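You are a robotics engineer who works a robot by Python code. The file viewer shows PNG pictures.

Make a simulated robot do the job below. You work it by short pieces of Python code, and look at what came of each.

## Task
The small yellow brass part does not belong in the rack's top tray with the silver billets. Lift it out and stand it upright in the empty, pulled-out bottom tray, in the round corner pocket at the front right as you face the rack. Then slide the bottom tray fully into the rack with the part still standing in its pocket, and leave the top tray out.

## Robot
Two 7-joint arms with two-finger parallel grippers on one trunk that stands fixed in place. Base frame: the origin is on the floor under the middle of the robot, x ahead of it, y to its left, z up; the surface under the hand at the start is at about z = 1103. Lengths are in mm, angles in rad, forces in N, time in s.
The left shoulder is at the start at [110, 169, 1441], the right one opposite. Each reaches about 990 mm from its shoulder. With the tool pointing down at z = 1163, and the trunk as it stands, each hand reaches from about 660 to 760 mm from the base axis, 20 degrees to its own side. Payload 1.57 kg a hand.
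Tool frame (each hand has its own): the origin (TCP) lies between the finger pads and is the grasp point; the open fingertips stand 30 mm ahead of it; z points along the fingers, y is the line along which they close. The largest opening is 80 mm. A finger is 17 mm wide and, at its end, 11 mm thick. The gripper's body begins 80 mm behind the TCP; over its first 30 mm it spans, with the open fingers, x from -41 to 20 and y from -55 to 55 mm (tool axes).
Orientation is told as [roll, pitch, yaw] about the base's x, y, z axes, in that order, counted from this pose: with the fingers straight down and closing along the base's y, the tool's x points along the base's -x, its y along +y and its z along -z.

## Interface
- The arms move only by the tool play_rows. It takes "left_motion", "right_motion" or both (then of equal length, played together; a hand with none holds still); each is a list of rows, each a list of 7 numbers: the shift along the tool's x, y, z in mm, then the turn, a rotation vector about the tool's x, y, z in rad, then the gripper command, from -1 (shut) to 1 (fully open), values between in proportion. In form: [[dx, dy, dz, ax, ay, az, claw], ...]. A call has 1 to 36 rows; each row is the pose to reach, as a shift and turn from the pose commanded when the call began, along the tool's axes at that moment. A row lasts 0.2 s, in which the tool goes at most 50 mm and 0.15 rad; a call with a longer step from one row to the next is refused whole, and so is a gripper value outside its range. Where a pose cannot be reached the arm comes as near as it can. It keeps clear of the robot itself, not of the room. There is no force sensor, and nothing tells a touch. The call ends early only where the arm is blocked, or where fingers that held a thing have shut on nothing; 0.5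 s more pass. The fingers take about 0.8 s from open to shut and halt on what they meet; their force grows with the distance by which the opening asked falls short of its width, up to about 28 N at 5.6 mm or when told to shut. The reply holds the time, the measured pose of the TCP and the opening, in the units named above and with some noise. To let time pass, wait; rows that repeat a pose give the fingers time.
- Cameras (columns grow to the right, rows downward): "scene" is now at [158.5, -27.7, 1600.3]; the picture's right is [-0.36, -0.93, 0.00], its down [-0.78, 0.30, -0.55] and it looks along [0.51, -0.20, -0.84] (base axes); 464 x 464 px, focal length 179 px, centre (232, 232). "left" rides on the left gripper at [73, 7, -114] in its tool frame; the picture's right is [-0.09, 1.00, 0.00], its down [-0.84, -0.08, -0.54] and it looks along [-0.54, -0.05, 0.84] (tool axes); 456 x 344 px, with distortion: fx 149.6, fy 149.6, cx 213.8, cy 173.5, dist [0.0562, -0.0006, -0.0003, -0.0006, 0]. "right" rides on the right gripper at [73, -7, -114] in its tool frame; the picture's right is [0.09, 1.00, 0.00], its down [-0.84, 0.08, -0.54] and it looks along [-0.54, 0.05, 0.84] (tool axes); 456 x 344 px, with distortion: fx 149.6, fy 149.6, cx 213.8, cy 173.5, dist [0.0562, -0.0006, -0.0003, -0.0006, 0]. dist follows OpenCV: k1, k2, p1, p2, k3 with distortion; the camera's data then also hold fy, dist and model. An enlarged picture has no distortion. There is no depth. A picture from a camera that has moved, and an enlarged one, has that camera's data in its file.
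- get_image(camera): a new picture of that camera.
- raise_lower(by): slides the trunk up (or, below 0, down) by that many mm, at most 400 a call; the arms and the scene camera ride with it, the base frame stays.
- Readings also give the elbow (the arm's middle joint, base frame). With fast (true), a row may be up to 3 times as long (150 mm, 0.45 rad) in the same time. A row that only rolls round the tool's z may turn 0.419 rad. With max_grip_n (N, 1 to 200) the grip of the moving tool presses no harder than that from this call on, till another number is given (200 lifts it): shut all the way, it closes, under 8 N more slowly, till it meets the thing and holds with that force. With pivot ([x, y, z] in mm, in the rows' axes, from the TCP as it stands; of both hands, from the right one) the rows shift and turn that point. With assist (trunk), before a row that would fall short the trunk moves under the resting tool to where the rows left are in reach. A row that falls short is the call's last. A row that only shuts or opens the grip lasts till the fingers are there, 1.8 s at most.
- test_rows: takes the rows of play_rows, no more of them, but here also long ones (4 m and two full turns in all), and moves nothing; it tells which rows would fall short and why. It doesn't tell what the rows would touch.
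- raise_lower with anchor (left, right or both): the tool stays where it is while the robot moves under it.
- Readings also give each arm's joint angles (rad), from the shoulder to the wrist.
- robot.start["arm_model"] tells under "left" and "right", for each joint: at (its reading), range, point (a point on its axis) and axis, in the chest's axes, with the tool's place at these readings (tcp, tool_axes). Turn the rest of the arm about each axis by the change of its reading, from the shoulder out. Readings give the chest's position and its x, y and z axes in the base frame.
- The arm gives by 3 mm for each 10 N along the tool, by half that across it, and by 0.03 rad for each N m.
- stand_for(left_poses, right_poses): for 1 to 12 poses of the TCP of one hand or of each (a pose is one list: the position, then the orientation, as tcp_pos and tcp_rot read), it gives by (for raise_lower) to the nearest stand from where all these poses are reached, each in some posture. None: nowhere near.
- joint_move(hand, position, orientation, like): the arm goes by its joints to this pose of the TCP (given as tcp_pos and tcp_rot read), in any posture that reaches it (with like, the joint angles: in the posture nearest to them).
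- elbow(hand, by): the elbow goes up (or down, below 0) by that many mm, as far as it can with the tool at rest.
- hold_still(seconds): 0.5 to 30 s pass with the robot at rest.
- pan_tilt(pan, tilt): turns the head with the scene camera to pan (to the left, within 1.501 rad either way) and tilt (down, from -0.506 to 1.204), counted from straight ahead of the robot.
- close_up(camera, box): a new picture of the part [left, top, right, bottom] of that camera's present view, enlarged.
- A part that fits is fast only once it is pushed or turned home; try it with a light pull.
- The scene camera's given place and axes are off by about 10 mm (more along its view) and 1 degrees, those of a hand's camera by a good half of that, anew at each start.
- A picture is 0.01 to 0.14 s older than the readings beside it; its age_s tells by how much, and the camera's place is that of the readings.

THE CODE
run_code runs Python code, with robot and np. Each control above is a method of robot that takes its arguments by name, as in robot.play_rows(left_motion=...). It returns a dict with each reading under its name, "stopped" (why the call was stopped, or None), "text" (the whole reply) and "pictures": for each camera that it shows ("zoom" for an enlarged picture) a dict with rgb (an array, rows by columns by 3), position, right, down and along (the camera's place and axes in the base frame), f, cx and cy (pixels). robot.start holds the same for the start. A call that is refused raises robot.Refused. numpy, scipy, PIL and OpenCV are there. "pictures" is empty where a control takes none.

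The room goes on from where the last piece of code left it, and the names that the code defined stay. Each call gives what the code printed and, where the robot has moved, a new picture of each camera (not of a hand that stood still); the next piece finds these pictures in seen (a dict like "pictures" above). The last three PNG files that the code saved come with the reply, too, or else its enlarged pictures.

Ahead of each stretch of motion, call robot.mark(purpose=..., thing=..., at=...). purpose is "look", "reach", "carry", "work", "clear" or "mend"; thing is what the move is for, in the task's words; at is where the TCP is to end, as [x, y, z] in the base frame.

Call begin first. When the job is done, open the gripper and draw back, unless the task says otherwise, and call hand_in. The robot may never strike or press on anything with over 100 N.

Request:
begin()

```text
The code runs in /workdir/runs/start0.
clock: 0.0
left_tcp_pos: [653.8, 170.1, 1185.4]
left_tcp_rot: [-0.002, 0.002, 0.0]
left_width: 79.8
left_joint angles: [0.831, 0.649, -0.511, 0.084, 0.367, -0.691, 0.342]
left_elbow: [468.5, 232.2, 1403.8]
right_tcp_pos: [654.0, -168.8, 1187.0]
right_tcp_rot: [-0.001, 0.0, -0.001]
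right_width: 80.1
right_joint angles: [-0.831, 0.651, 0.511, 0.082, -0.372, -0.691, -0.344]
right_elbow: [471.3, -106.2, 1403.8]
trunk travel left (down, up): [-754.0, 136.0]
chest position: [4.1, 0.9, 1354.2]
chest axes: [[1.0, 0.0, -0.0034], [0.0, 1.0, -0.0005], [0.0034, 0.0005, 1.0]]
head pan, tilt: [-0.372, 0.991]
at 0 s; pictures: scene, right, left
```

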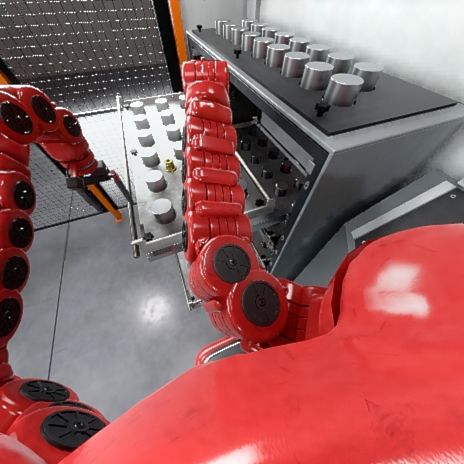

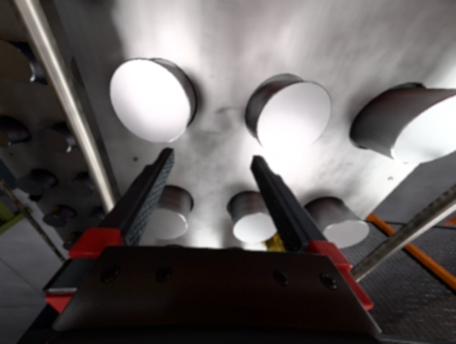

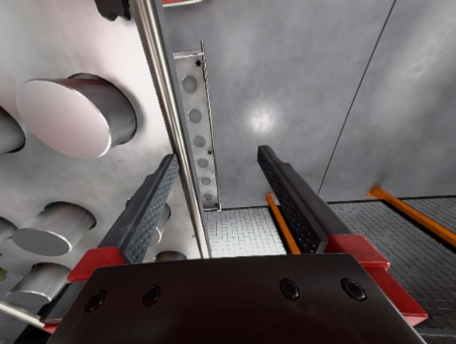

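```python
from PIL import Image
s=robot.start
print({k:(v if k not in('pictures','text') else None) for k,v in s.items()})
for c,p in s['pictures'].items():
    print(c,{k:v for k,v in p.items() if k!='rgb'})
def sv(p,name,sc=2):
    im=Image.fromarray(np.asarray(p['rgb']).astype(np.uint8)); im=im.resize((int(im.width*sc),int(im.height*sc)),Image.LANCZOS); im.save(name)
sv(s['pictures']['scene'],'a.png',2.3)
r=robot.close_up(camera='scene',box=[100,80,330,310])
print({k:v for k,v in r['pictures']['zoom'].items() if k!='rgb'}, r['pictures']['zoom']['rgb'].shape)
sv(r['pictures']['zoom'],'b.png',2)
sv(s['pictures']['left'],'c.png',2.3)
```

```text
{'stopped': None, 'text': None, 'clock': 0.0, 'left_tcp_pos': [653.8, 170.1, 1185.4], 'left_tcp_rot': [-0.002, 0.002, 0.0], 'left_width': 79.8, 'left_joint angles': [0.831, 0.649, -0.511, 0.084, 0.367, -0.691, 0.342], 'left_elbow': [468.5, 232.2, 1403.8], 'right_tcp_pos': [654.0, -168.8, 1187.0], 'right_tcp_rot': [-0.001, 0.0, -0.001], 'right_width': 80.1, 'right_joint angles': [-0.831, 0.651, 0.511, 0.082, -0.372, -0.691, -0.344], 'right_elbow': [471.3, -106.2, 1403.8], 'trunk travel left (down, up)': [-754.0, 136.0], 'chest position': [4.1, 0.9, 1354.2], 'chest axes': [[1.0, 0.0, -0.0034], [0.0, 1.0, -0.0005], [0.0034, 0.0005, 1.0]], 'head pan, tilt': [-0.372, 0.991], 'pictures': None, 'arm_model': {'left': {'at': [0.83043, 0.64926, -0.51103, 0.08308, 0.36704, -0.6915, 0.34296], 'range': [[-2.46091, 2.46091], [-0.41888, 0.64577], [-0.62832, 0.62832], [-0.29671, 0.64577], [-2.86234, 2.86234], [-0.68068, 0.68068], [-3.00197, 3.00197]], 'point': [[105.1, 168.6, 86.0], [166.5, 235.3, -60.1], [254.8, 290.3, -20.1], [465.2, 233.0, 50.8], [512.5, 216.1, 78.9], [645.5, 168.6, 50.9], [645.9, 168.6, -9.1]], 'axis': [[-0.0034, -0.0005, 1.0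], [2.2147, -2.0236, 0.0064], [-0.5031, -0.5447, 1.8575], [-0.5958, -3.749, -1.2609], [-0.822, 0.2946, -0.4874], [-1.0089, -2.8253, -0.006], [-0.0057, -0.0001, 1.0]], 'slides': [False, False, False, False, False, False, False], 'tcp': [646.8, 168.7, -164.1], 'tool_axes': [[-1.0, 0.0, -0.0057], [0.0, 1.0, 0.0001], [0.0057, 0.0001, -1.0]]}, 'right': {'at': [-0.83078, 0.65118, 0.51068, 0.08238, -0.37228, -0.6915, -0.34331], 'range': [[-2.46091, 2.46091], [-0.41888, 0.64577], [-0.62832, 0.62832], [-0.29671, 0.64577], [-2.86234, 2.86234], [-0.68068, 0.68068], [-3.00197, 3.00197]], 'point': [[105.1, -170.1, 85.8], [166.6, -103.3, -60.0], [254.7, -48.4, -19.4], [465.0, -105.7, 51.9], [512.3, -122.6, 80.0], [645.3, -170.2, 52.1], [645.6, -170.2, -7.9]], 'axis': [[0.0034, 0.0005, -1.0], [2.2155, -2.0227, 0.0064], [0.51, 0.5527, -1.8532], [-0.586, -3.7448, -1.278], [0.8217, -0.295, 0.4876], [-1.0105, -2.8247, -0.0061], [0.0062, -0.0001, -1.0]], 'slides': [False, False, False, False, False, False, False], 'tcp': [646.6, -170.2, -162.9], 'tool_axes': [[-1.0, 0.0003, -0.0062], [0.0003, 1.0, -0.0001], [0.0062, -0.0001, -1.0]]}}}
scene {'position': array([ 158.5,  -27.7, 1600.3]), 'right': array([-0.364 , -0.9314,  0.0017]), 'down': array([-0.7809,  0.3042, -0.5455]), 'along': array([ 0.5076, -0.1999, -0.8381]), 'f': 178.9, 'cx': 232.0, 'cy': 232.0, 'age_s': 0.046}
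right {'position': array([ 580.5, -174.3, 1300.8]), 'right': array([-9.200e-02,  9.958e-01,  3.000e-04]), 'down': array([0.8373, 0.0772, 0.5413]), 'along': array([ 0.539 ,  0.05  , -0.8409]), 'f': 149.6, 'cx': 213.8, 'cy': 173.5, 'fy': 149.6, 'dist': array([ 0.0562, -0.0006, -0.0003, -0.0006,  0.    ]), 'model': 'radial', 'age_s': 0.048}
left {'position': array([ 581.6,  177.3, 1300. ]), 'right': array([ 0.0909,  0.9958, -0.0018]), 'down': array([ 0.8381, -0.0755,  0.5404]), 'along': array([ 0.538 , -0.0507, -0.8414]), 'f': 149.6, 'cx': 213.8, 'cy': 173.5, 'fy': 149.6, 'dist': array([ 0.0562, -0.0006, -0.0003, -0.0006,  0.    ]), 'model': 'radial', 'age_s': 0.033}
{'position': array([ 158.5,  -27.7, 1600.3]), 'right': array([-0.364 , -0.9314,  0.0017]), 'down': array([-0.7809,  0.3042, -0.5455]), 'along': array([ 0.5076, -0.1999, -0.8381]), 'f': 360.8, 'cx': 266.3, 'cy': 306.6, 'age_s': 0.046} (464, 464, 3)
at 0 s; pictures: a.png, b.png, c.png
```

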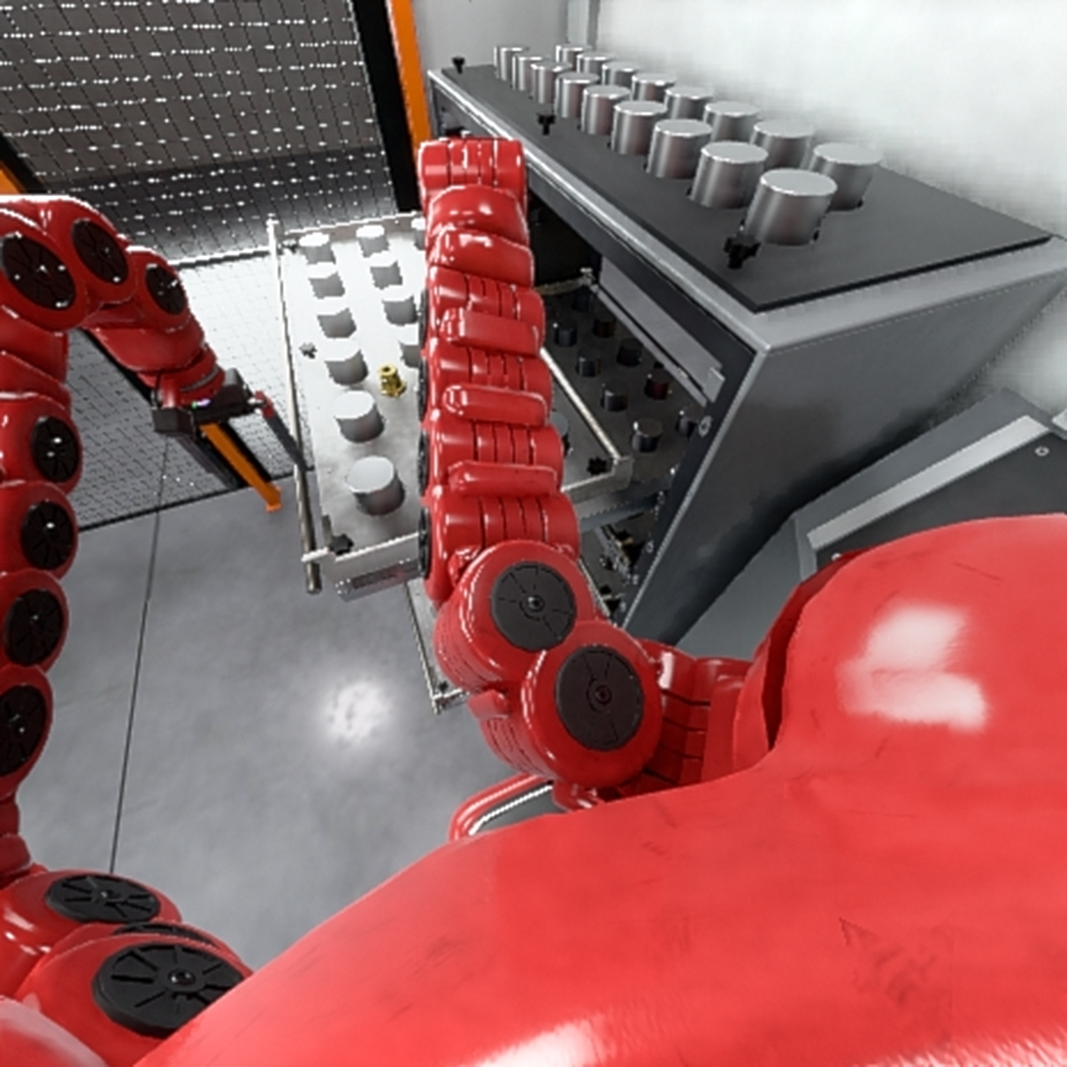

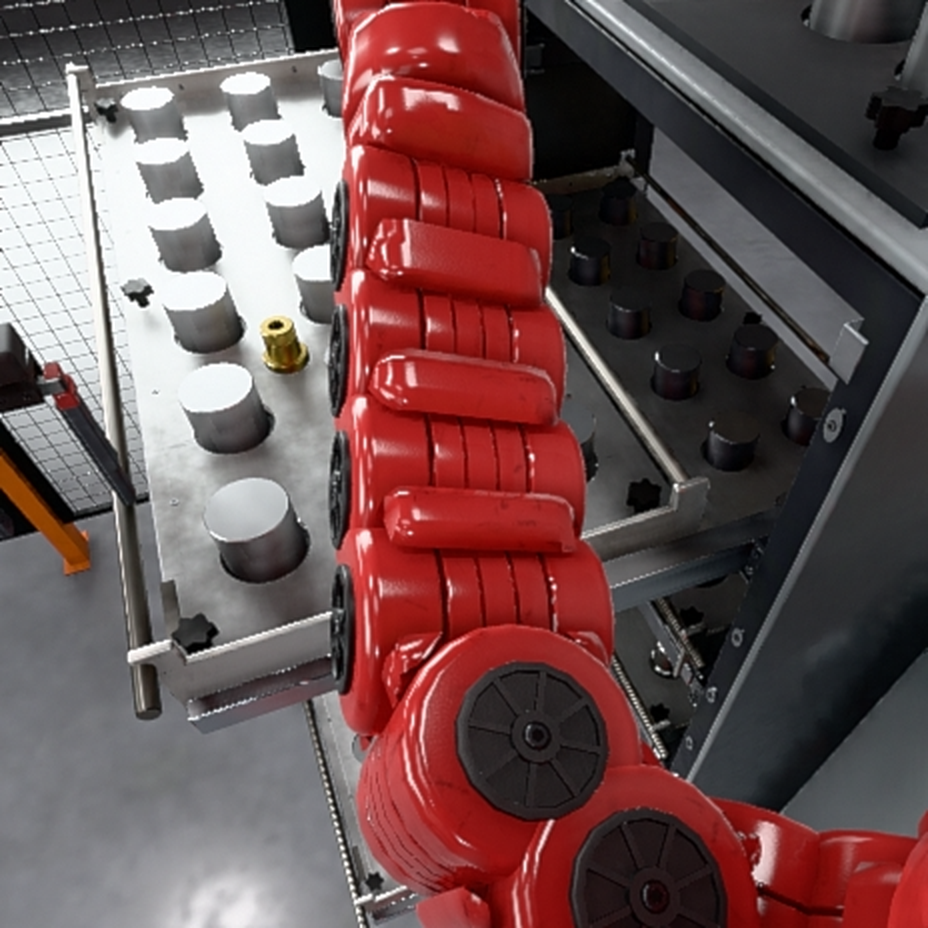

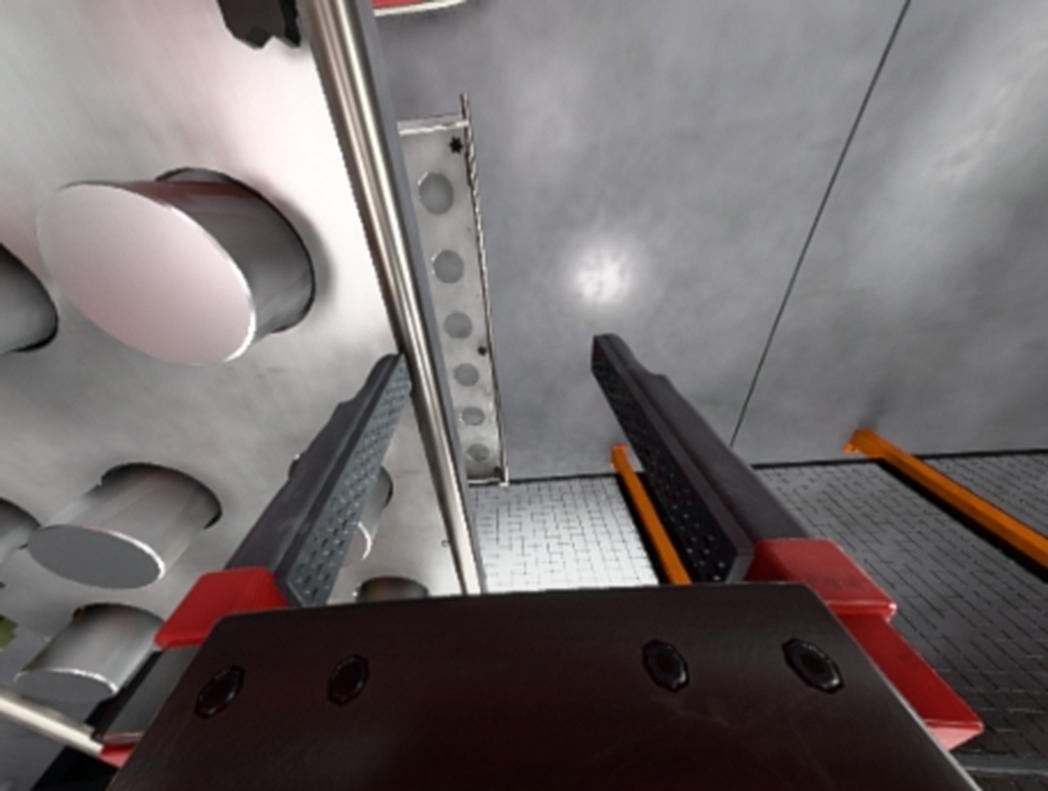

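```python
import cv2
from scipy.spatial.transform import Rotation as Rot
def ray(p,u,v):
    if 'dist' in p and p.get('dist') is not None:
        K=np.array([[p['f'],0,p['cx']],[0,p.get('fy',p['f']),p['cy']],[0,0,1]])
        x,y=cv2.undistortPoints(np.array([[[u,v]]],float),K,np.array(p['dist'],float))[0,0]
    else:
        x=(u-p['cx'])/p['f']; y=(v-p['cy'])/p['f']
    d=x*np.array(p['right'])+y*np.array(p['down'])+np.array(p['along'])
    return np.array(p['position'],float), d/np.linalg.norm(d)
def onz(p,u,v,z):
    o,d=ray(p,u,v); return o+d*(z-o[2])/d[2]
def tri(*rs):
    A=np.zeros((3,3));b=np.zeros(3)
    for o,d in rs:
        M=np.eye(3)-np.outer(d,d);A+=M;b+=M@o
    X=np.linalg.solve(A,b)
    return X,[round(float(np.linalg.norm(np.cross(X-o,d))),1) for o,d in rs]
def proj(p,X):
    v=np.array(X,float)-p['position']; z=v@p['along']; x=v@p['right']/z; y=v@p['down']/z
    if 'dist' in p and p.get('dist') is not None:
        k1,k2,p1,p2,k3=p['dist']; r2=x*x+y*y; k=1+k1*r2+k2*r2*r2+k3*r2**3
        x,y=x*k+2*p1*x*y+p2*(r2+2*x*x), y*k+p1*(r2+2*y*y)+2*p2*x*y
    return np.array([p['cx']+p['f']*x,p['cy']+p.get('fy',p['f'])*y])
np.set_printoptions(precision=3,suppress=True)
Z={}
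def zoom(cam,box,name,sc=2):
    p=robot.close_up(camera=cam,box=box)['pictures']['zoom']; Z[name]=p; sv(p,name+'.png',sc); print(name,p['rgb'].shape,p['f'],p['cx'],p['cy']); return p
zoom('scene',[145,135,200,190],'s1')
zoom('right',[240,215,310,268],'r1')
zoom('left',[130,30,250,120],'l1')
```

```text
s1 (464, 464, 3) 1508.9 734.0 818.3
r1 (347, 456, 3) 999.1 -171.3 -270.6
l1 (347, 456, 3) 580.0 316.9 539.9
at 0 s; pictures: s1.png, r1.png, l1.png
```

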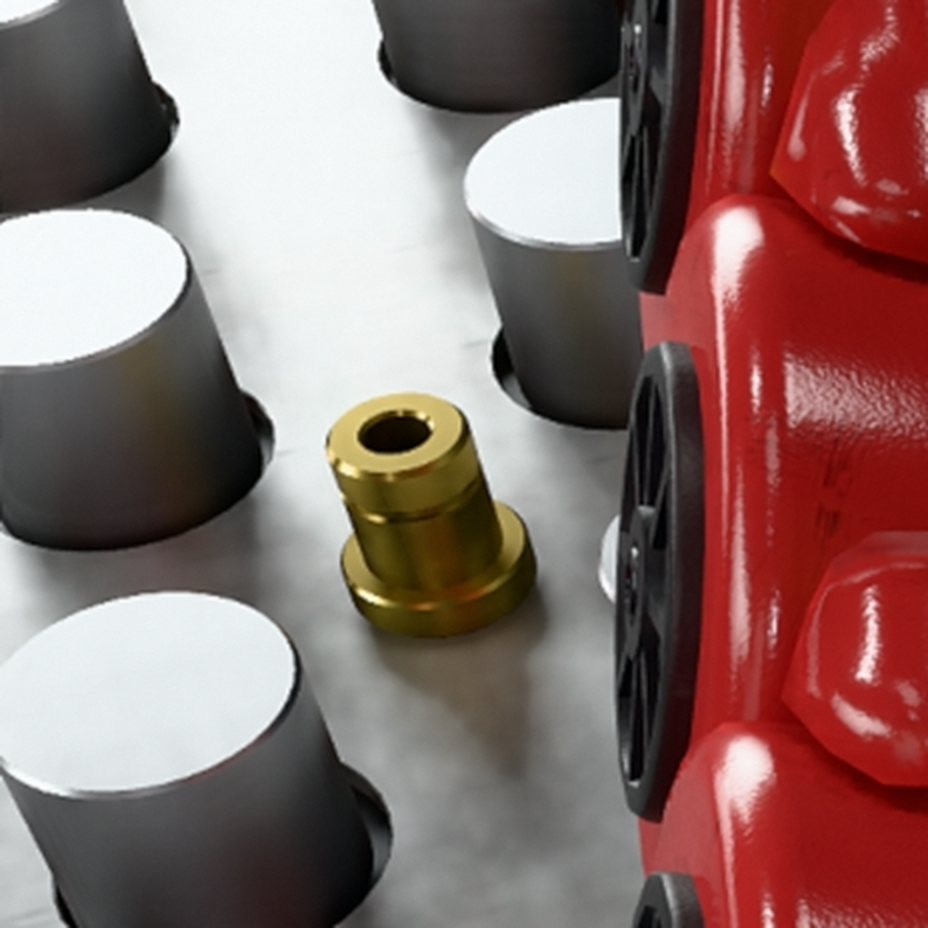

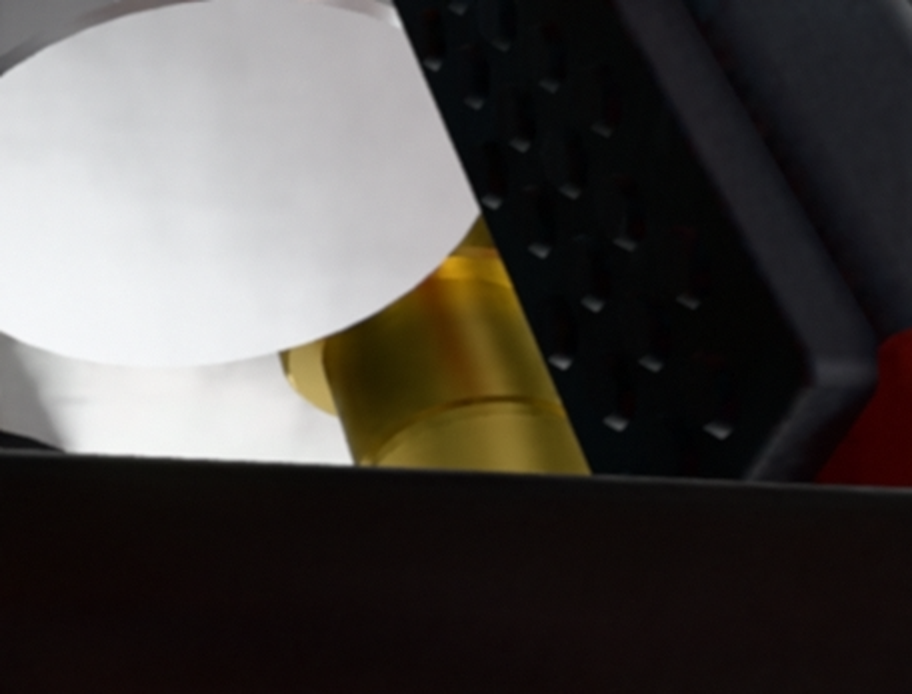

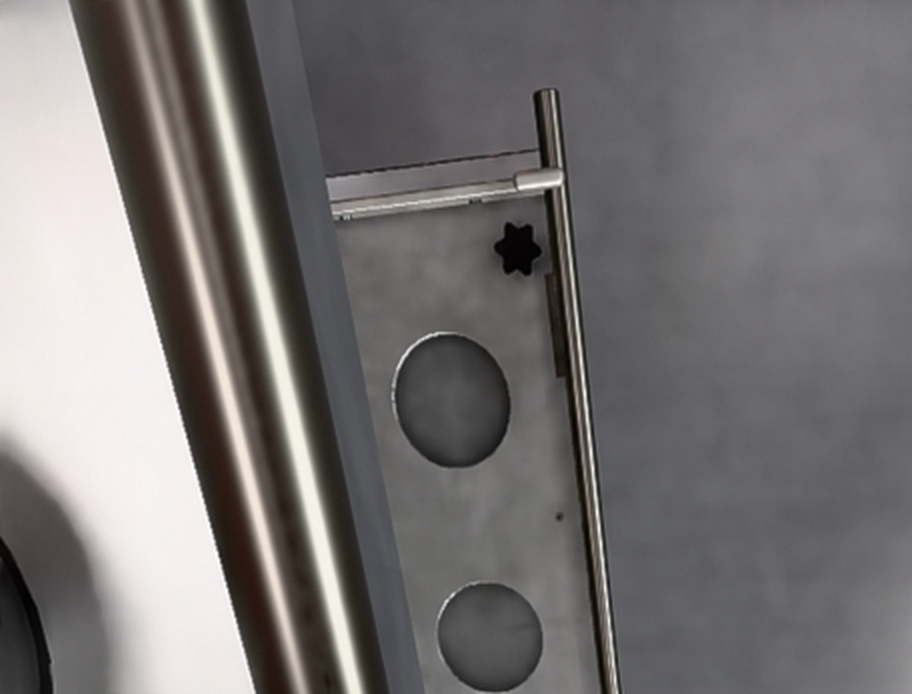

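```python
zoom('scene',[165,245,240,320],'s2')
zoom('scene',[120,190,200,270],'s3')
zoom('left',[0,0,228,172],'l2')
```

```text
s2 (464, 464, 3) 1106.5 414.5 -80.4
s3 (464, 464, 3) 1037.4 649.6 243.6
l2 (347, 456, 3) 321.5 422.3 349.5
at 0 s; pictures: s2.png, s3.png, l2.png
```

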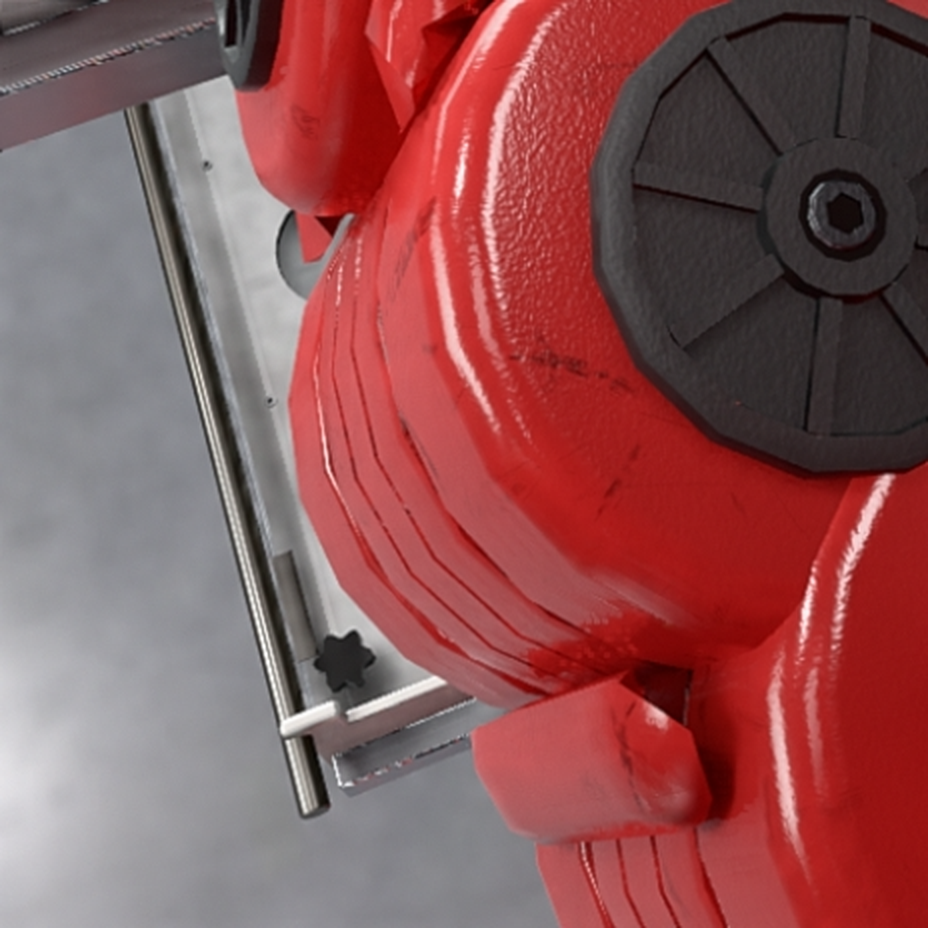

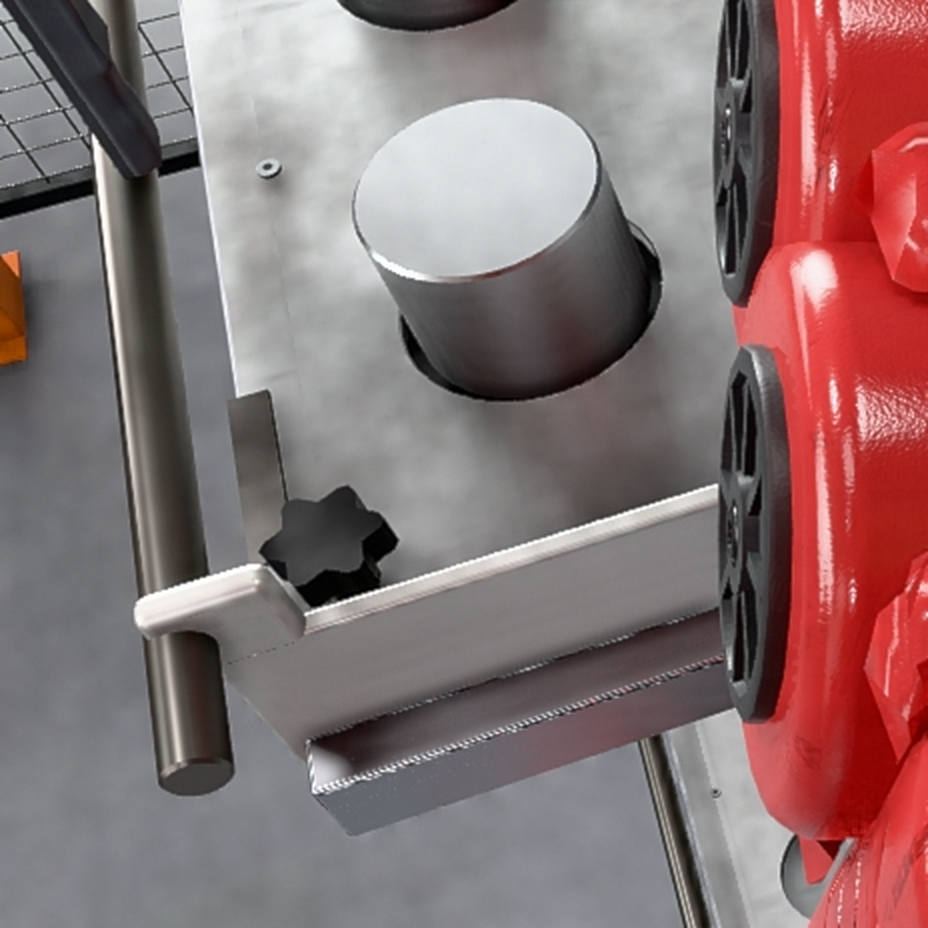

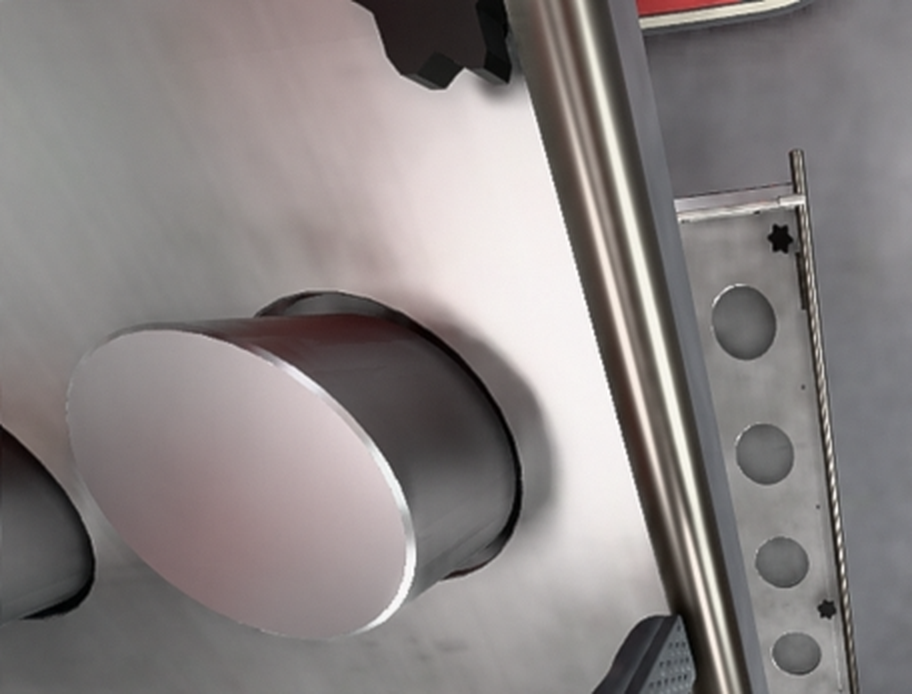

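```python
def R(n,u,v,sc=2): return ray(Z[n],u/sc,v/sc)
print('bottom knob',tri(R('s2',343,660),R('l1',517,249)))
print('bottom bar end',tri(R('s2',315,808),R('l1',546,91)))
print('bottom screw',tri(R('s2',270,401),R('l1',559,517)))
print('bottom ear',tri(R('s2',283,727),R('l1',562,177)))
print('top billet top',tri(R('s3',476,188),R('l2',240,480)))
print('top knob z1125',onz(Z['s3'],322/2,537/2,1125))
S=s['pictures']['scene']
for n,(u,v) in dict(barfar=(76,68),barnear=(147,712),knobfar=(108,108),knobmid=(136,290),knobnear=(193,630),knobback=(643,492)).items():
    print(n,[onz(S,100+u/928*230,80+v/928*230,z) for z in (1103,1125)])
for z in (1095,1103,1110,1120,1130,1140,1150,1160):
    print(z,'part top',onz(Z['s1'],396/2,431/2,z),'base',onz(Z['s1'],442/2,577/2,z), 'bill',onz(Z['s3'],476/2,188/2,z),onz(Z['s3'],530/2,305/2,z))
```

```text
bottom knob (array([522.373, 108.059, 341.642]), [7.3, 7.3])
bottom bar end (array([447.615, 138.308, 367.   ]), [5.9, 5.9])
bottom screw (array([689.261, 113.929, 318.454]), [7.4, 7.4])
bottom ear (array([490.854, 143.267, 373.55 ]), [6.0, 6.0])
top billet top (array([ 604.114,   45.106, 1158.319]), [0.8, 0.8])
top knob z1125 [ 526.857  109.578 1125.   ]
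barfar [array([1704.546,  157.973, 1103.   ]), array([1636.151,  149.759, 1125.   ])]
barnear [array([ 482.511,  156.961, 1103.   ]), array([ 468.178,  148.791, 1125.   ])]
knobfar [array([1537.974,  119.154, 1103.   ]), array([1476.947,  112.657, 1125.   ])]
knobmid [array([1042.642,  119.132, 1103.   ]), array([1003.528,  112.637, 1125.   ])]
knobnear [array([ 544.393,  115.576, 1103.   ]), array([ 527.322,  109.238, 1125.   ])]
knobback [array([ 547.138, -289.939, 1103.   ]), array([ 529.945, -278.338, 1125.   ])]
1095 part top [ 930.858  -20.024 1095.   ] base [ 865.56   -19.931 1095.   ] bill [ 666.806   55.912 1095.   ] [ 612.873   48.136 1095.   ]
1103 part top [ 918.63   -20.145 1103.   ] base [ 854.366  -20.054 1103.   ] bill [ 658.759   54.588 1103.   ] [ 605.679   46.936 1103.   ]
1110 part top [ 907.93   -20.252 1110.   ] base [ 844.571  -20.161 1110.   ] bill [ 651.717   53.43  1110.   ] [ 599.385   45.885 1110.   ]
1120 part top [ 892.645  -20.404 1120.   ] base [ 830.578  -20.315 1120.   ] bill [ 641.658   51.775 1120.   ] [ 590.393   44.384 1120.   ]
1130 part top [ 877.36   -20.556 1130.   ] base [ 816.585  -20.469 1130.   ] bill [ 631.598   50.121 1130.   ] [ 581.4     42.883 1130.   ]
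1140 part top [ 862.075  -20.707 1140.   ] base [ 802.592  -20.623 1140.   ] bill [ 621.539   48.466 1140.   ] [ 572.408   41.383 1140.   ]
1150 part top [ 846.79   -20.859 1150.   ] base [ 788.6    -20.776 1150.   ] bill [ 611.479   46.811 1150.   ] [ 563.416   39.882 1150.   ]
1160 part top [ 831.505  -21.011 1160.   ] base [ 774.607  -20.93  1160.   ] bill [ 601.42    45.157 1160.   ] [ 554.424   38.381 1160.   ]
at 0 s; pictures: none, as the robot has not moved
```

```python
def ony(p,u,v,y):
    o,d=ray(p,u,v); return o+d*(y-o[1])/d[1]
def onx(p,u,v,x):
    o,d=ray(p,u,v); return o+d*(x-o[0])/d[0]
k=2.3
for y in (-300,-330,-360,-400):
    print(y,'top corner',ony(S,765/k,350/k,y),'low',ony(S,622/k,625/k,y),'far',ony(S,432/k,75/k,y))
for n,(u,v) in dict(a=(795,520),b=(1015,392),c=(665,655),d=(805,575)).items():
    print(n,[onz(S,u/k,v/k,z) for z in (0,400,800,1000)])
for rot in ([0,0,0],[0,-0.3,0],[0,-0.6,0],[0,0,-0.8],[0,0,1.57]):
  for h in ('left','right'):
    try:
        r=robot.stand_for(**{h+'_poses':[[855,-20,1140]+rot]}); print(h,rot,r['text'])
    except Exception as e: print(h,rot,e)
for rot in ([0,0,0],[0,-0.3,0],[0,-0.6,0]):
  for h in ('left','right'):
    try:
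        r=robot.stand_for(**{h+'_poses':[[605,47,350]+rot]}); print(h,rot,r['text'])
    except Exception as e: print(h,rot,e)
```

```text
-300 top corner [ 364.868 -300.    1412.181] low [ 368.143 -300.     814.839] far [1452.147 -300.    1397.118]
-330 top corner [ 387.604 -330.    1391.456] low [ 391.24  -330.     728.303] far [1594.672 -330.    1374.733]
-360 top corner [ 410.34 -360.   1370.73] low [ 414.337 -360.     641.766] far [1737.196 -360.    1352.348]
-400 top corner [ 440.655 -400.    1343.096] low [ 445.133 -400.     526.385] far [1927.229 -400.    1322.502]
a [array([  748.933, -1594.132,     0.   ]), array([  601.352, -1202.597,   400.   ]), array([ 453.772, -811.063,  800.   ]), array([ 379.981, -615.296, 1000.   ])]
b [array([ 1023.504, -3468.951,    -0.   ]), array([  807.294, -2608.8  ,   400.   ]), array([  591.083, -1748.648,   800.   ]), array([  482.978, -1318.572,  1000.   ])]
c [array([ 416.475, -680.937,    0.   ]), array([ 351.993, -517.658,  400.   ]), array([ 287.512, -354.38 ,  800.   ]), array([ 255.271, -272.74 , 1000.   ])]
d [array([  497.522, -1433.795,     0.   ]), array([  412.782, -1082.337,   400.   ]), array([ 328.043, -730.879,  800.   ]), array([ 285.673, -555.15 , 1000.   ])]
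left [0, 0, 0] by: None
right [0, 0, 0] by: None
left [0, -0.3, 0] by: None
right [0, -0.3, 0] by: None
left [0, -0.6, 0] by: None
right [0, -0.6, 0] by: None
left [0, 0, -0.8] by: None
right [0, 0, -0.8] by: None
left [0, 0, 1.57] by: None
right [0, 0, 1.57] by: None
left [0, 0, 0] by: -600.0
right [0, 0, 0] by: -600.0
left [0, -0.3, 0] by: -500.0
right [0, -0.3, 0] by: -500.0
left [0, -0.6, 0] by: -500.0
right [0, -0.6, 0] by: -500.0
at 0 s; pictures: scene
```

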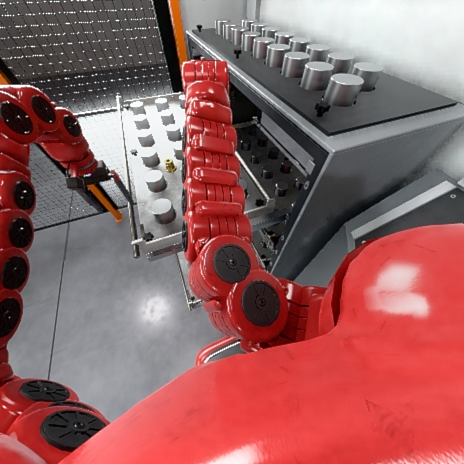

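```python
import time
t=time.time()
for h in ('left','right'):
  for pos in ([855,-20,1140],):
    for pitch in (-0.5,-0.6,-0.7,-0.8,-0.9,-1.0,-1.2,-1.4,0.3,0.6):
      out=[]
      for yaw in (-0.3,0,0.3):
        r=robot.stand_for(**{h+'_poses':[pos+[0,pitch,yaw]]}); out.append(r['text'])
      print(h,pitch,out)
print(time.time()-t)
print(r)
```

```text
left -0.5 ['by: None', 'by: None', 'by: None']
left -0.6 ['by: None', 'by: None', 'by: None']
left -0.7 ['by: -100.0', 'by: 0.0', 'by: None']
left -0.8 ['by: -100.0', 'by: -100.0', 'by: None']
left -0.9 ['by: -100.0', 'by: -100.0', 'by: -100.0']
left -1.0 ['by: 0.0', 'by: -100.0', 'by: -100.0']
left -1.2 ['by: 0.0', 'by: 0.0', 'by: -100.0']
left -1.4 ['by: 0.0', 'by: -100.0', 'by: -200.0']
left 0.3 ['by: None', 'by: None', 'by: None']
left 0.6 ['by: None', 'by: None', 'by: None']
right -0.5 ['by: None', 'by: None', 'by: None']
right -0.6 ['by: None', 'by: None', 'by: 0.0']
right -0.7 ['by: None', 'by: -100.0', 'by: -100.0']
right -0.8 ['by: -100.0', 'by: -100.0', 'by: -100.0']
right -0.9 ['by: -100.0', 'by: 0.0', 'by: 0.0']
right -1.0 ['by: -100.0', 'by: 0.0', 'by: 0.0']
right -1.2 ['by: -100.0', 'by: 0.0', 'by: 0.0']
right -1.4 ['by: -100.0', 'by: 0.0', 'by: 0.0']
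right 0.3 ['by: None', 'by: None', 'by: None']
right 0.6 ['by: None', 'by: None', 'by: None']
7.26943826675415
{'stopped': None, 'text': 'by: None', 'by': None, 'pictures': {}}
at 0 s; pictures: scene
```

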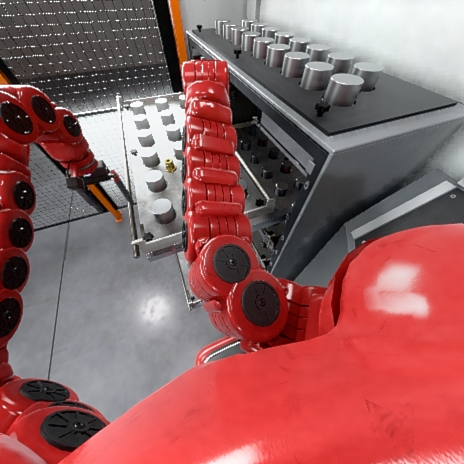

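```python
from scipy.optimize import least_squares
AM=s['arm_model']
def Rx(a): c,n=np.cos(a),np.sin(a); return np.array([[1,0,0],[0,c,-n],[0,n,c]])
def Ry(a): c,n=np.cos(a),np.sin(a); return np.array([[c,0,n],[0,1,0],[-n,0,c]])
def Rz(a): c,n=np.cos(a),np.sin(a); return np.array([[c,-n,0],[n,c,0],[0,0,1]])
R0=np.diag([-1.,1,-1])
def fkc(h,q,P):
    sg=1 if h=='left' else -1
    x0,y0,z0,L2,d1,L3,d2,L4,d3,L6,d4=P
    p=np.array([x0,sg*y0,z0]); M=Rz(sg*q[0]); pts=[p+[0,0,85],p]; key=[]
    def adv(d):
        nonlocal p
        p=p-M[:,2]*d; pts.append(p)
    M=M@Ry(-q[1]); adv(L2); M=M@Ry(-q[1]); adv(L2); M=M@Ry(-q[1]); key.append(p)
    adv(d1); M=M@Rx(sg*q[2]); adv(L3); M=M@Rx(sg*q[2]); key.append(p)
    adv(d2)
    for i in range(3): M=M@Ry(-q[3]); adv(L4)
    M=M@Ry(-q[3]); key.append(p)
    M=M@Rz(sg*q[4]); adv(d3)
    for i in range(2): M=M@Ry(-q[5]); adv(L6)
    M=M@Ry(-q[5]); key.append(p)
    M=M@Rz(sg*q[6]); adv(d4); key.append(p)
    return p,M@R0,np.array(pts),np.array(key)
def res(P):
    o=[]
    for h in AM:
        a=AM[h]; p,M,pts,key=fkc(h,a['at'],P)
        T=np.array([a['point'][1],a['point'][2],a['point'][3],a['point'][5],a['tcp']])
        T=T@Ry(0.0034).T
        o+=list((key-T).ravel())
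    return np.array(o+list(0.02*(np.array([P[3],P[5],P[7],P[9]])-57.5)))
f=least_squares(res,[105,169,0,57.5,57.5,57.5,57.5,57.5,100,57.5,215]); P=f.x; print(P,np.abs(f.fun).max())
for h in AM:
    p,M,pts,key=fkc(h,AM[h]['at'],P); print(M,AM[h]['tool_axes']); print(pts)
```

```text
[106.058 169.36   -0.049  56.97   57.594  57.601  57.619  57.562 112.178
  57.544 215.004] 0.15395124282815686
[[-1.     0.     0.002]
 [ 0.     1.    -0.001]
 [-0.002 -0.001 -1.   ]] [[-1.0, 0.0, -0.0057], [0.0, 1.0, 0.0001], [0.0057, 0.0001, -1.0]]
[[ 106.058  169.36    84.951]
 [ 106.058  169.36    -0.049]
 [ 129.293  194.787  -45.427]
 [ 166.306  235.294  -60.748]
 [ 202.429  274.825  -39.547]
 [ 254.736  290.307  -21.052]
 [ 309.877  277.775   -9.988]
 [ 363.587  264.001    5.468]
 [ 415.55   249.066   25.22 ]
 [ 465.409  233.075   49.133]
 [ 557.801  200.066  103.521]
 [ 611.065  181.046   92.918]
 [ 645.729  168.678   48.683]
 [ 646.246  168.546 -166.32 ]]
[[-1.     0.     0.002]
 [ 0.     1.    -0.   ]
 [-0.002 -0.    -1.   ]] [[-1.0, 0.0003, -0.0062], [0.0003, 1.0, -0.0001], [0.0062, -0.0001, -1.0]]
[[ 106.058 -169.36    84.951]
 [ 106.058 -169.36    -0.049]
 [ 129.342 -143.86   -45.361]
 [ 166.381 -103.297  -60.471]
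 [ 202.407  -63.844  -38.961]
 [ 254.63   -48.404  -20.194]
 [ 309.738  -60.927   -8.957]
 [ 363.412  -74.701    6.625]
 [ 415.342  -89.645   26.457]
 [ 465.176 -105.659   50.405]
 [ 557.551 -138.738  104.778]
 [ 610.802 -157.79    94.167]
 [ 645.454 -170.173   49.927]
 [ 645.952 -170.267 -165.076]]
at 0 s; pictures: none, as the robot has not moved
```

```python
zoom('scene',[50,130,140,220],'s4')
zoom('scene',[240,190,340,290],'s5')
sv(s['pictures']['right'],'r0.png',2.3)
print(proj(Z['s4'],[581.6,177.3,1300])*2, proj(Z['s4'],[653.8,170.1,1185.4])*2,proj(Z['s4'],[653.8,130.1,1155.4])*2,proj(Z['s4'],[653.8,210.1,1155.4])*2)
```

```text
s4 (464, 464, 3) 922.1 938.3 525.9
s5 (464, 464, 3) 829.9 -37.1 194.9
[379.212 600.038] [672.978 721.318] [856.027 752.853] [589.47 822.38]
at 0 s; pictures: s4.png, s5.png, r0.png
```

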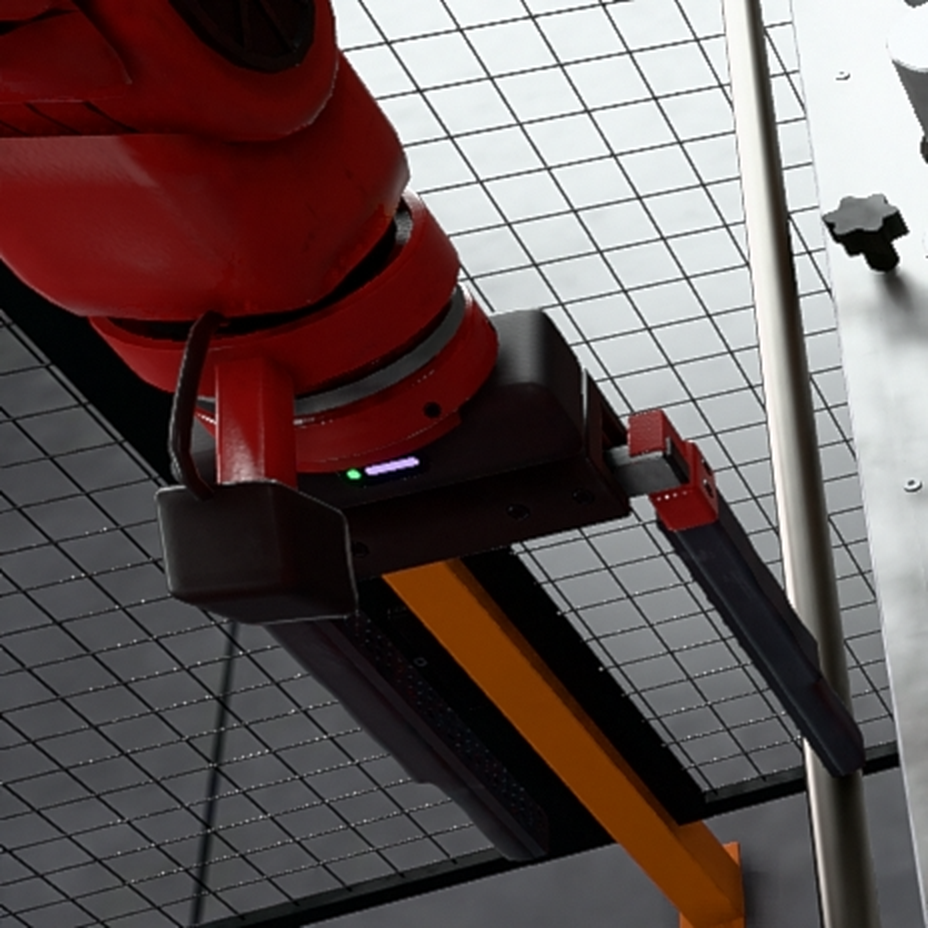

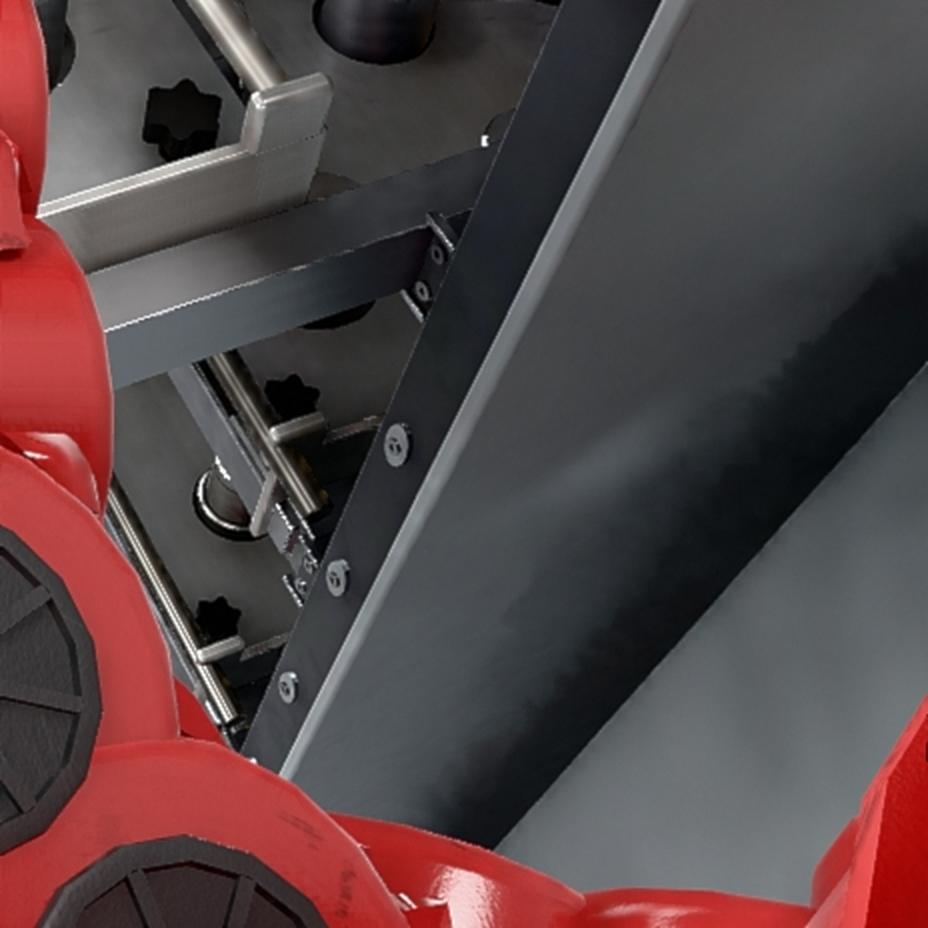

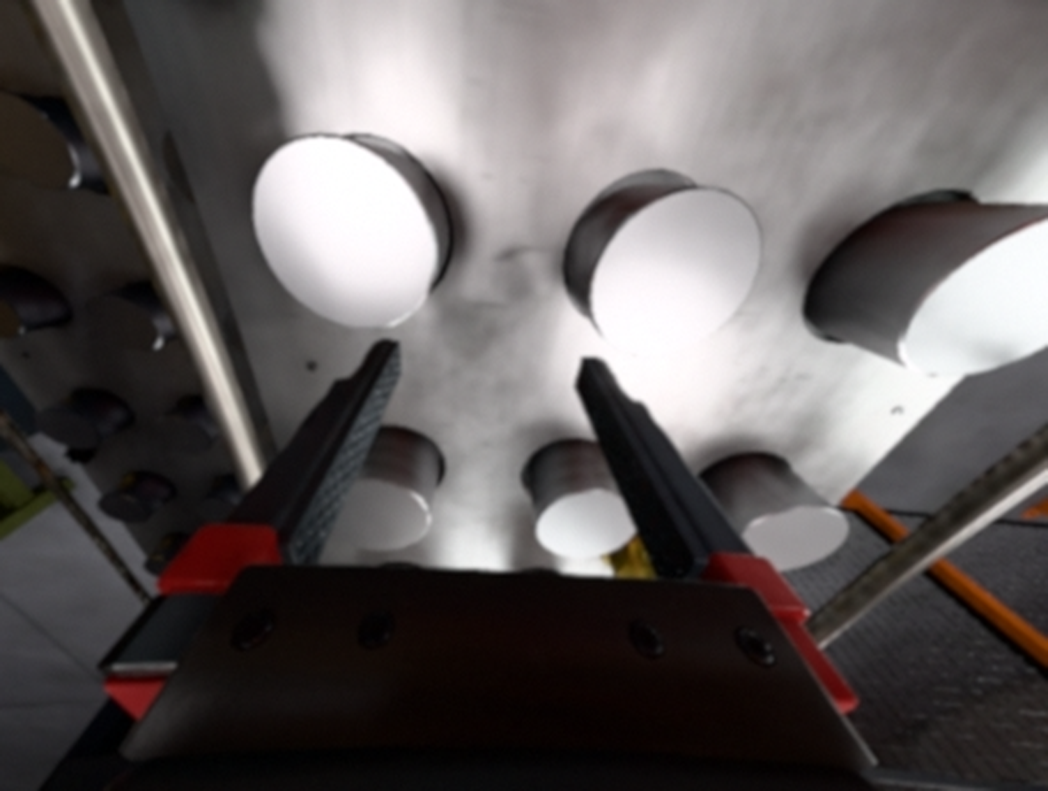

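```python
RG=np.array(AM['right']['range']); CH=np.array([4.1,0.9,1354.2]); OFF=np.array([3.5,0.6,-2.3])
def Rrpy(r): return Rz(r[2])@Ry(r[1])@Rx(r[0])@R0
def rpy(M): return Rot.from_matrix(M@R0).as_euler('xyz')
def fk(h,q,dz=0):
    p,M,pts,key=fkc(h,q,P); o=CH+[0,0,dz]; return p+o+OFF,M,pts+o
def ik(h,pos,M,dz,q0,w=0.5):
    def r(q):
        p,N,_=fk(h,q,dz); return np.r_[p-pos,300*Rot.from_matrix(N@M.T).as_rotvec(),w*(q-q0)*[1,3,2,4,1,3,1]]
    f=least_squares(r,np.clip(q0,RG[:,0]+1e-4,RG[:,1]-1e-4),bounds=(RG[:,0],RG[:,1]),max_nfev=60)
    return f.x,np.linalg.norm(f.fun[:6])
qr=np.array(s['right_joint angles']); ql=np.array(s['left_joint angles'])
for dz in (50,0,-50,-100):
  for yaw in (0,0.2,0.4):
    print(dz,yaw,[(pt,round(ik('right',np.array([855,-20,1135]),Rrpy([0,pt,yaw]),dz,qr)[1],1)) for pt in (-0.45,-0.5,-0.55,-0.6,-0.65,-0.7,-0.8)])
Rp=s['pictures']['right']
for n,(u,v) in dict(b31=(347,228),b21=(678,270),b32=(380,515),b22=(585,522),b12=(795,537)).items(): print(n,onz(Rp,u/2.3,v/2.3,1158))
for n,(u,v) in dict(b11=(247,510),b12=(216,388),b13=(194,290),b14=(176,216),b15=(162,152),b16=(148,98),b24=(294,192)).items(): print(n,onz(S,100+u/928*230,80+v/928*230,1158))
for (u,v) in [(160,490),(290,483),(170,592),(355,612),(345,512),(250,622)]: print([onz(Z['s4'],(u+30)/2,(v-25)/2,z)-[653.8,170.1,1185.4] for z in (1295,1315,1335)])
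```

```text
50 0 [(-0.45, np.float64(23.9)), (-0.5, np.float64(15.5)), (-0.55, np.float64(7.2)), (-0.6, np.float64(0.0)), (-0.65, np.float64(0.0)), (-0.7, np.float64(0.0)), (-0.8, np.float64(0.0))]
50 0.2 [(-0.45, np.float64(22.0)), (-0.5, np.float64(13.3)), (-0.55, np.float64(4.7)), (-0.6, np.float64(0.0)), (-0.65, np.float64(0.0)), (-0.7, np.float64(0.0)), (-0.8, np.float64(0.0))]
50 0.4 [(-0.45, np.float64(24.1)), (-0.5, np.float64(15.6)), (-0.55, np.float64(7.3)), (-0.6, np.float64(0.0)), (-0.65, np.float64(0.0)), (-0.7, np.float64(0.0)), (-0.8, np.float64(0.0))]
0 0 [(-0.45, np.float64(25.0)), (-0.5, np.float64(16.3)), (-0.55, np.float64(7.7)), (-0.6, np.float64(0.0)), (-0.65, np.float64(0.0)), (-0.7, np.float64(0.0)), (-0.8, np.float64(0.0))]
0 0.2 [(-0.45, np.float64(23.1)), (-0.5, np.float64(14.1)), (-0.55, np.float64(5.3)), (-0.6, np.float64(0.0)), (-0.65, np.float64(0.0)), (-0.7, np.float64(0.0)), (-0.8, np.float64(0.0))]
0 0.4 [(-0.45, np.float64(25.2)), (-0.5, np.float64(16.4)), (-0.55, np.float64(7.9)), (-0.6, np.float64(0.0)), (-0.65, np.float64(0.0)), (-0.7, np.float64(0.0)), (-0.8, np.float64(0.0))]
-50 0 [(-0.45, np.float64(29.3)), (-0.5, np.float64(20.4)), (-0.55, np.float64(11.5)), (-0.6, np.float64(2.8)), (-0.65, np.float64(0.0)), (-0.7, np.float64(0.0)), (-0.8, np.float64(0.0))]
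-50 0.2 [(-0.45, np.float64(27.4)), (-0.5, np.float64(18.2)), (-0.55, np.float64(9.2)), (-0.6, np.float64(0.2)), (-0.65, np.float64(0.0)), (-0.7, np.float64(0.0)), (-0.8, np.float64(0.0))]
-50 0.4 [(-0.45, np.float64(29.4)), (-0.5, np.float64(20.5)), (-0.55, np.float64(11.7)), (-0.6, np.float64(3.0)), (-0.65, np.float64(0.0)), (-0.7, np.float64(0.0)), (-0.8, np.float64(0.0))]
-100 0 [(-0.45, np.float64(36.6)), (-0.5, np.float64(27.5)), (-0.55, np.float64(18.5)), (-0.6, np.float64(9.6)), (-0.65, np.float64(0.8)), (-0.7, np.float64(0.0)), (-0.8, np.float64(0.0))]
-100 0.2 [(-0.45, np.float64(34.7)), (-0.5, np.float64(25.4)), (-0.55, np.float64(16.2)), (-0.6, np.float64(7.0)), (-0.65, np.float64(0.0)), (-0.7, np.float64(0.0)), (-0.8, np.float64(0.0))]
-100 0.4 [(-0.45, np.float64(36.7)), (-0.5, np.float64(27.6)), (-0.55, np.float64(18.6)), (-0.6, np.float64(9.7)), (-0.65, np.float64(1.0)), (-0.7, np.float64(0.0)), (-0.8, np.float64(0.0))]
b31 [ 602.514 -225.599 1158.   ]
b21 [ 605.695  -98.86  1158.   ]
b32 [ 763.624 -226.961 1158.   ]
b22 [ 758.718  -98.541 1158.   ]
b12 [ 756.979   32.921 1158.   ]
b11 [ 602.336   45.026 1158.   ]
b12 [ 761.148   47.496 1158.   ]
b13 [ 923.281   47.251 1158.   ]
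b14 [1075.798   48.49  1158.   ]
b15 [1235.032   47.966 1158.   ]
b16 [1397.087   50.212 1158.   ]
b24 [1079.752  -86.85  1158.   ]
[array([  3.828,  56.636, 109.6  ]), array([-28.869,  39.968, 129.6  ]), array([-61.567,  23.3  , 149.6  ])]
[array([ -4.962,  26.752, 109.6  ]), array([-37.083,  12.042, 129.6  ]), array([-69.205,  -2.668, 149.6  ])]
[array([-37.598,  50.777, 109.6  ]), array([-67.582,  34.493, 129.6  ]), array([-97.566,  18.209, 149.6  ])]
[array([-60.908,   9.543, 109.6  ]), array([-89.365,  -4.04 , 129.6  ]), array([-117.821,  -17.623,  149.6  ])]
[array([-21.684,  13.465, 109.6  ]), array([-52.71 ,  -0.375, 129.6  ]), array([-83.736, -14.215, 149.6  ])]
[array([-55.649,  32.322, 109.6  ]), array([-84.451,  17.247, 129.6  ]), array([-113.252,    2.171,  149.6  ])]
at 0 s; pictures: none, as the robot has not moved
```

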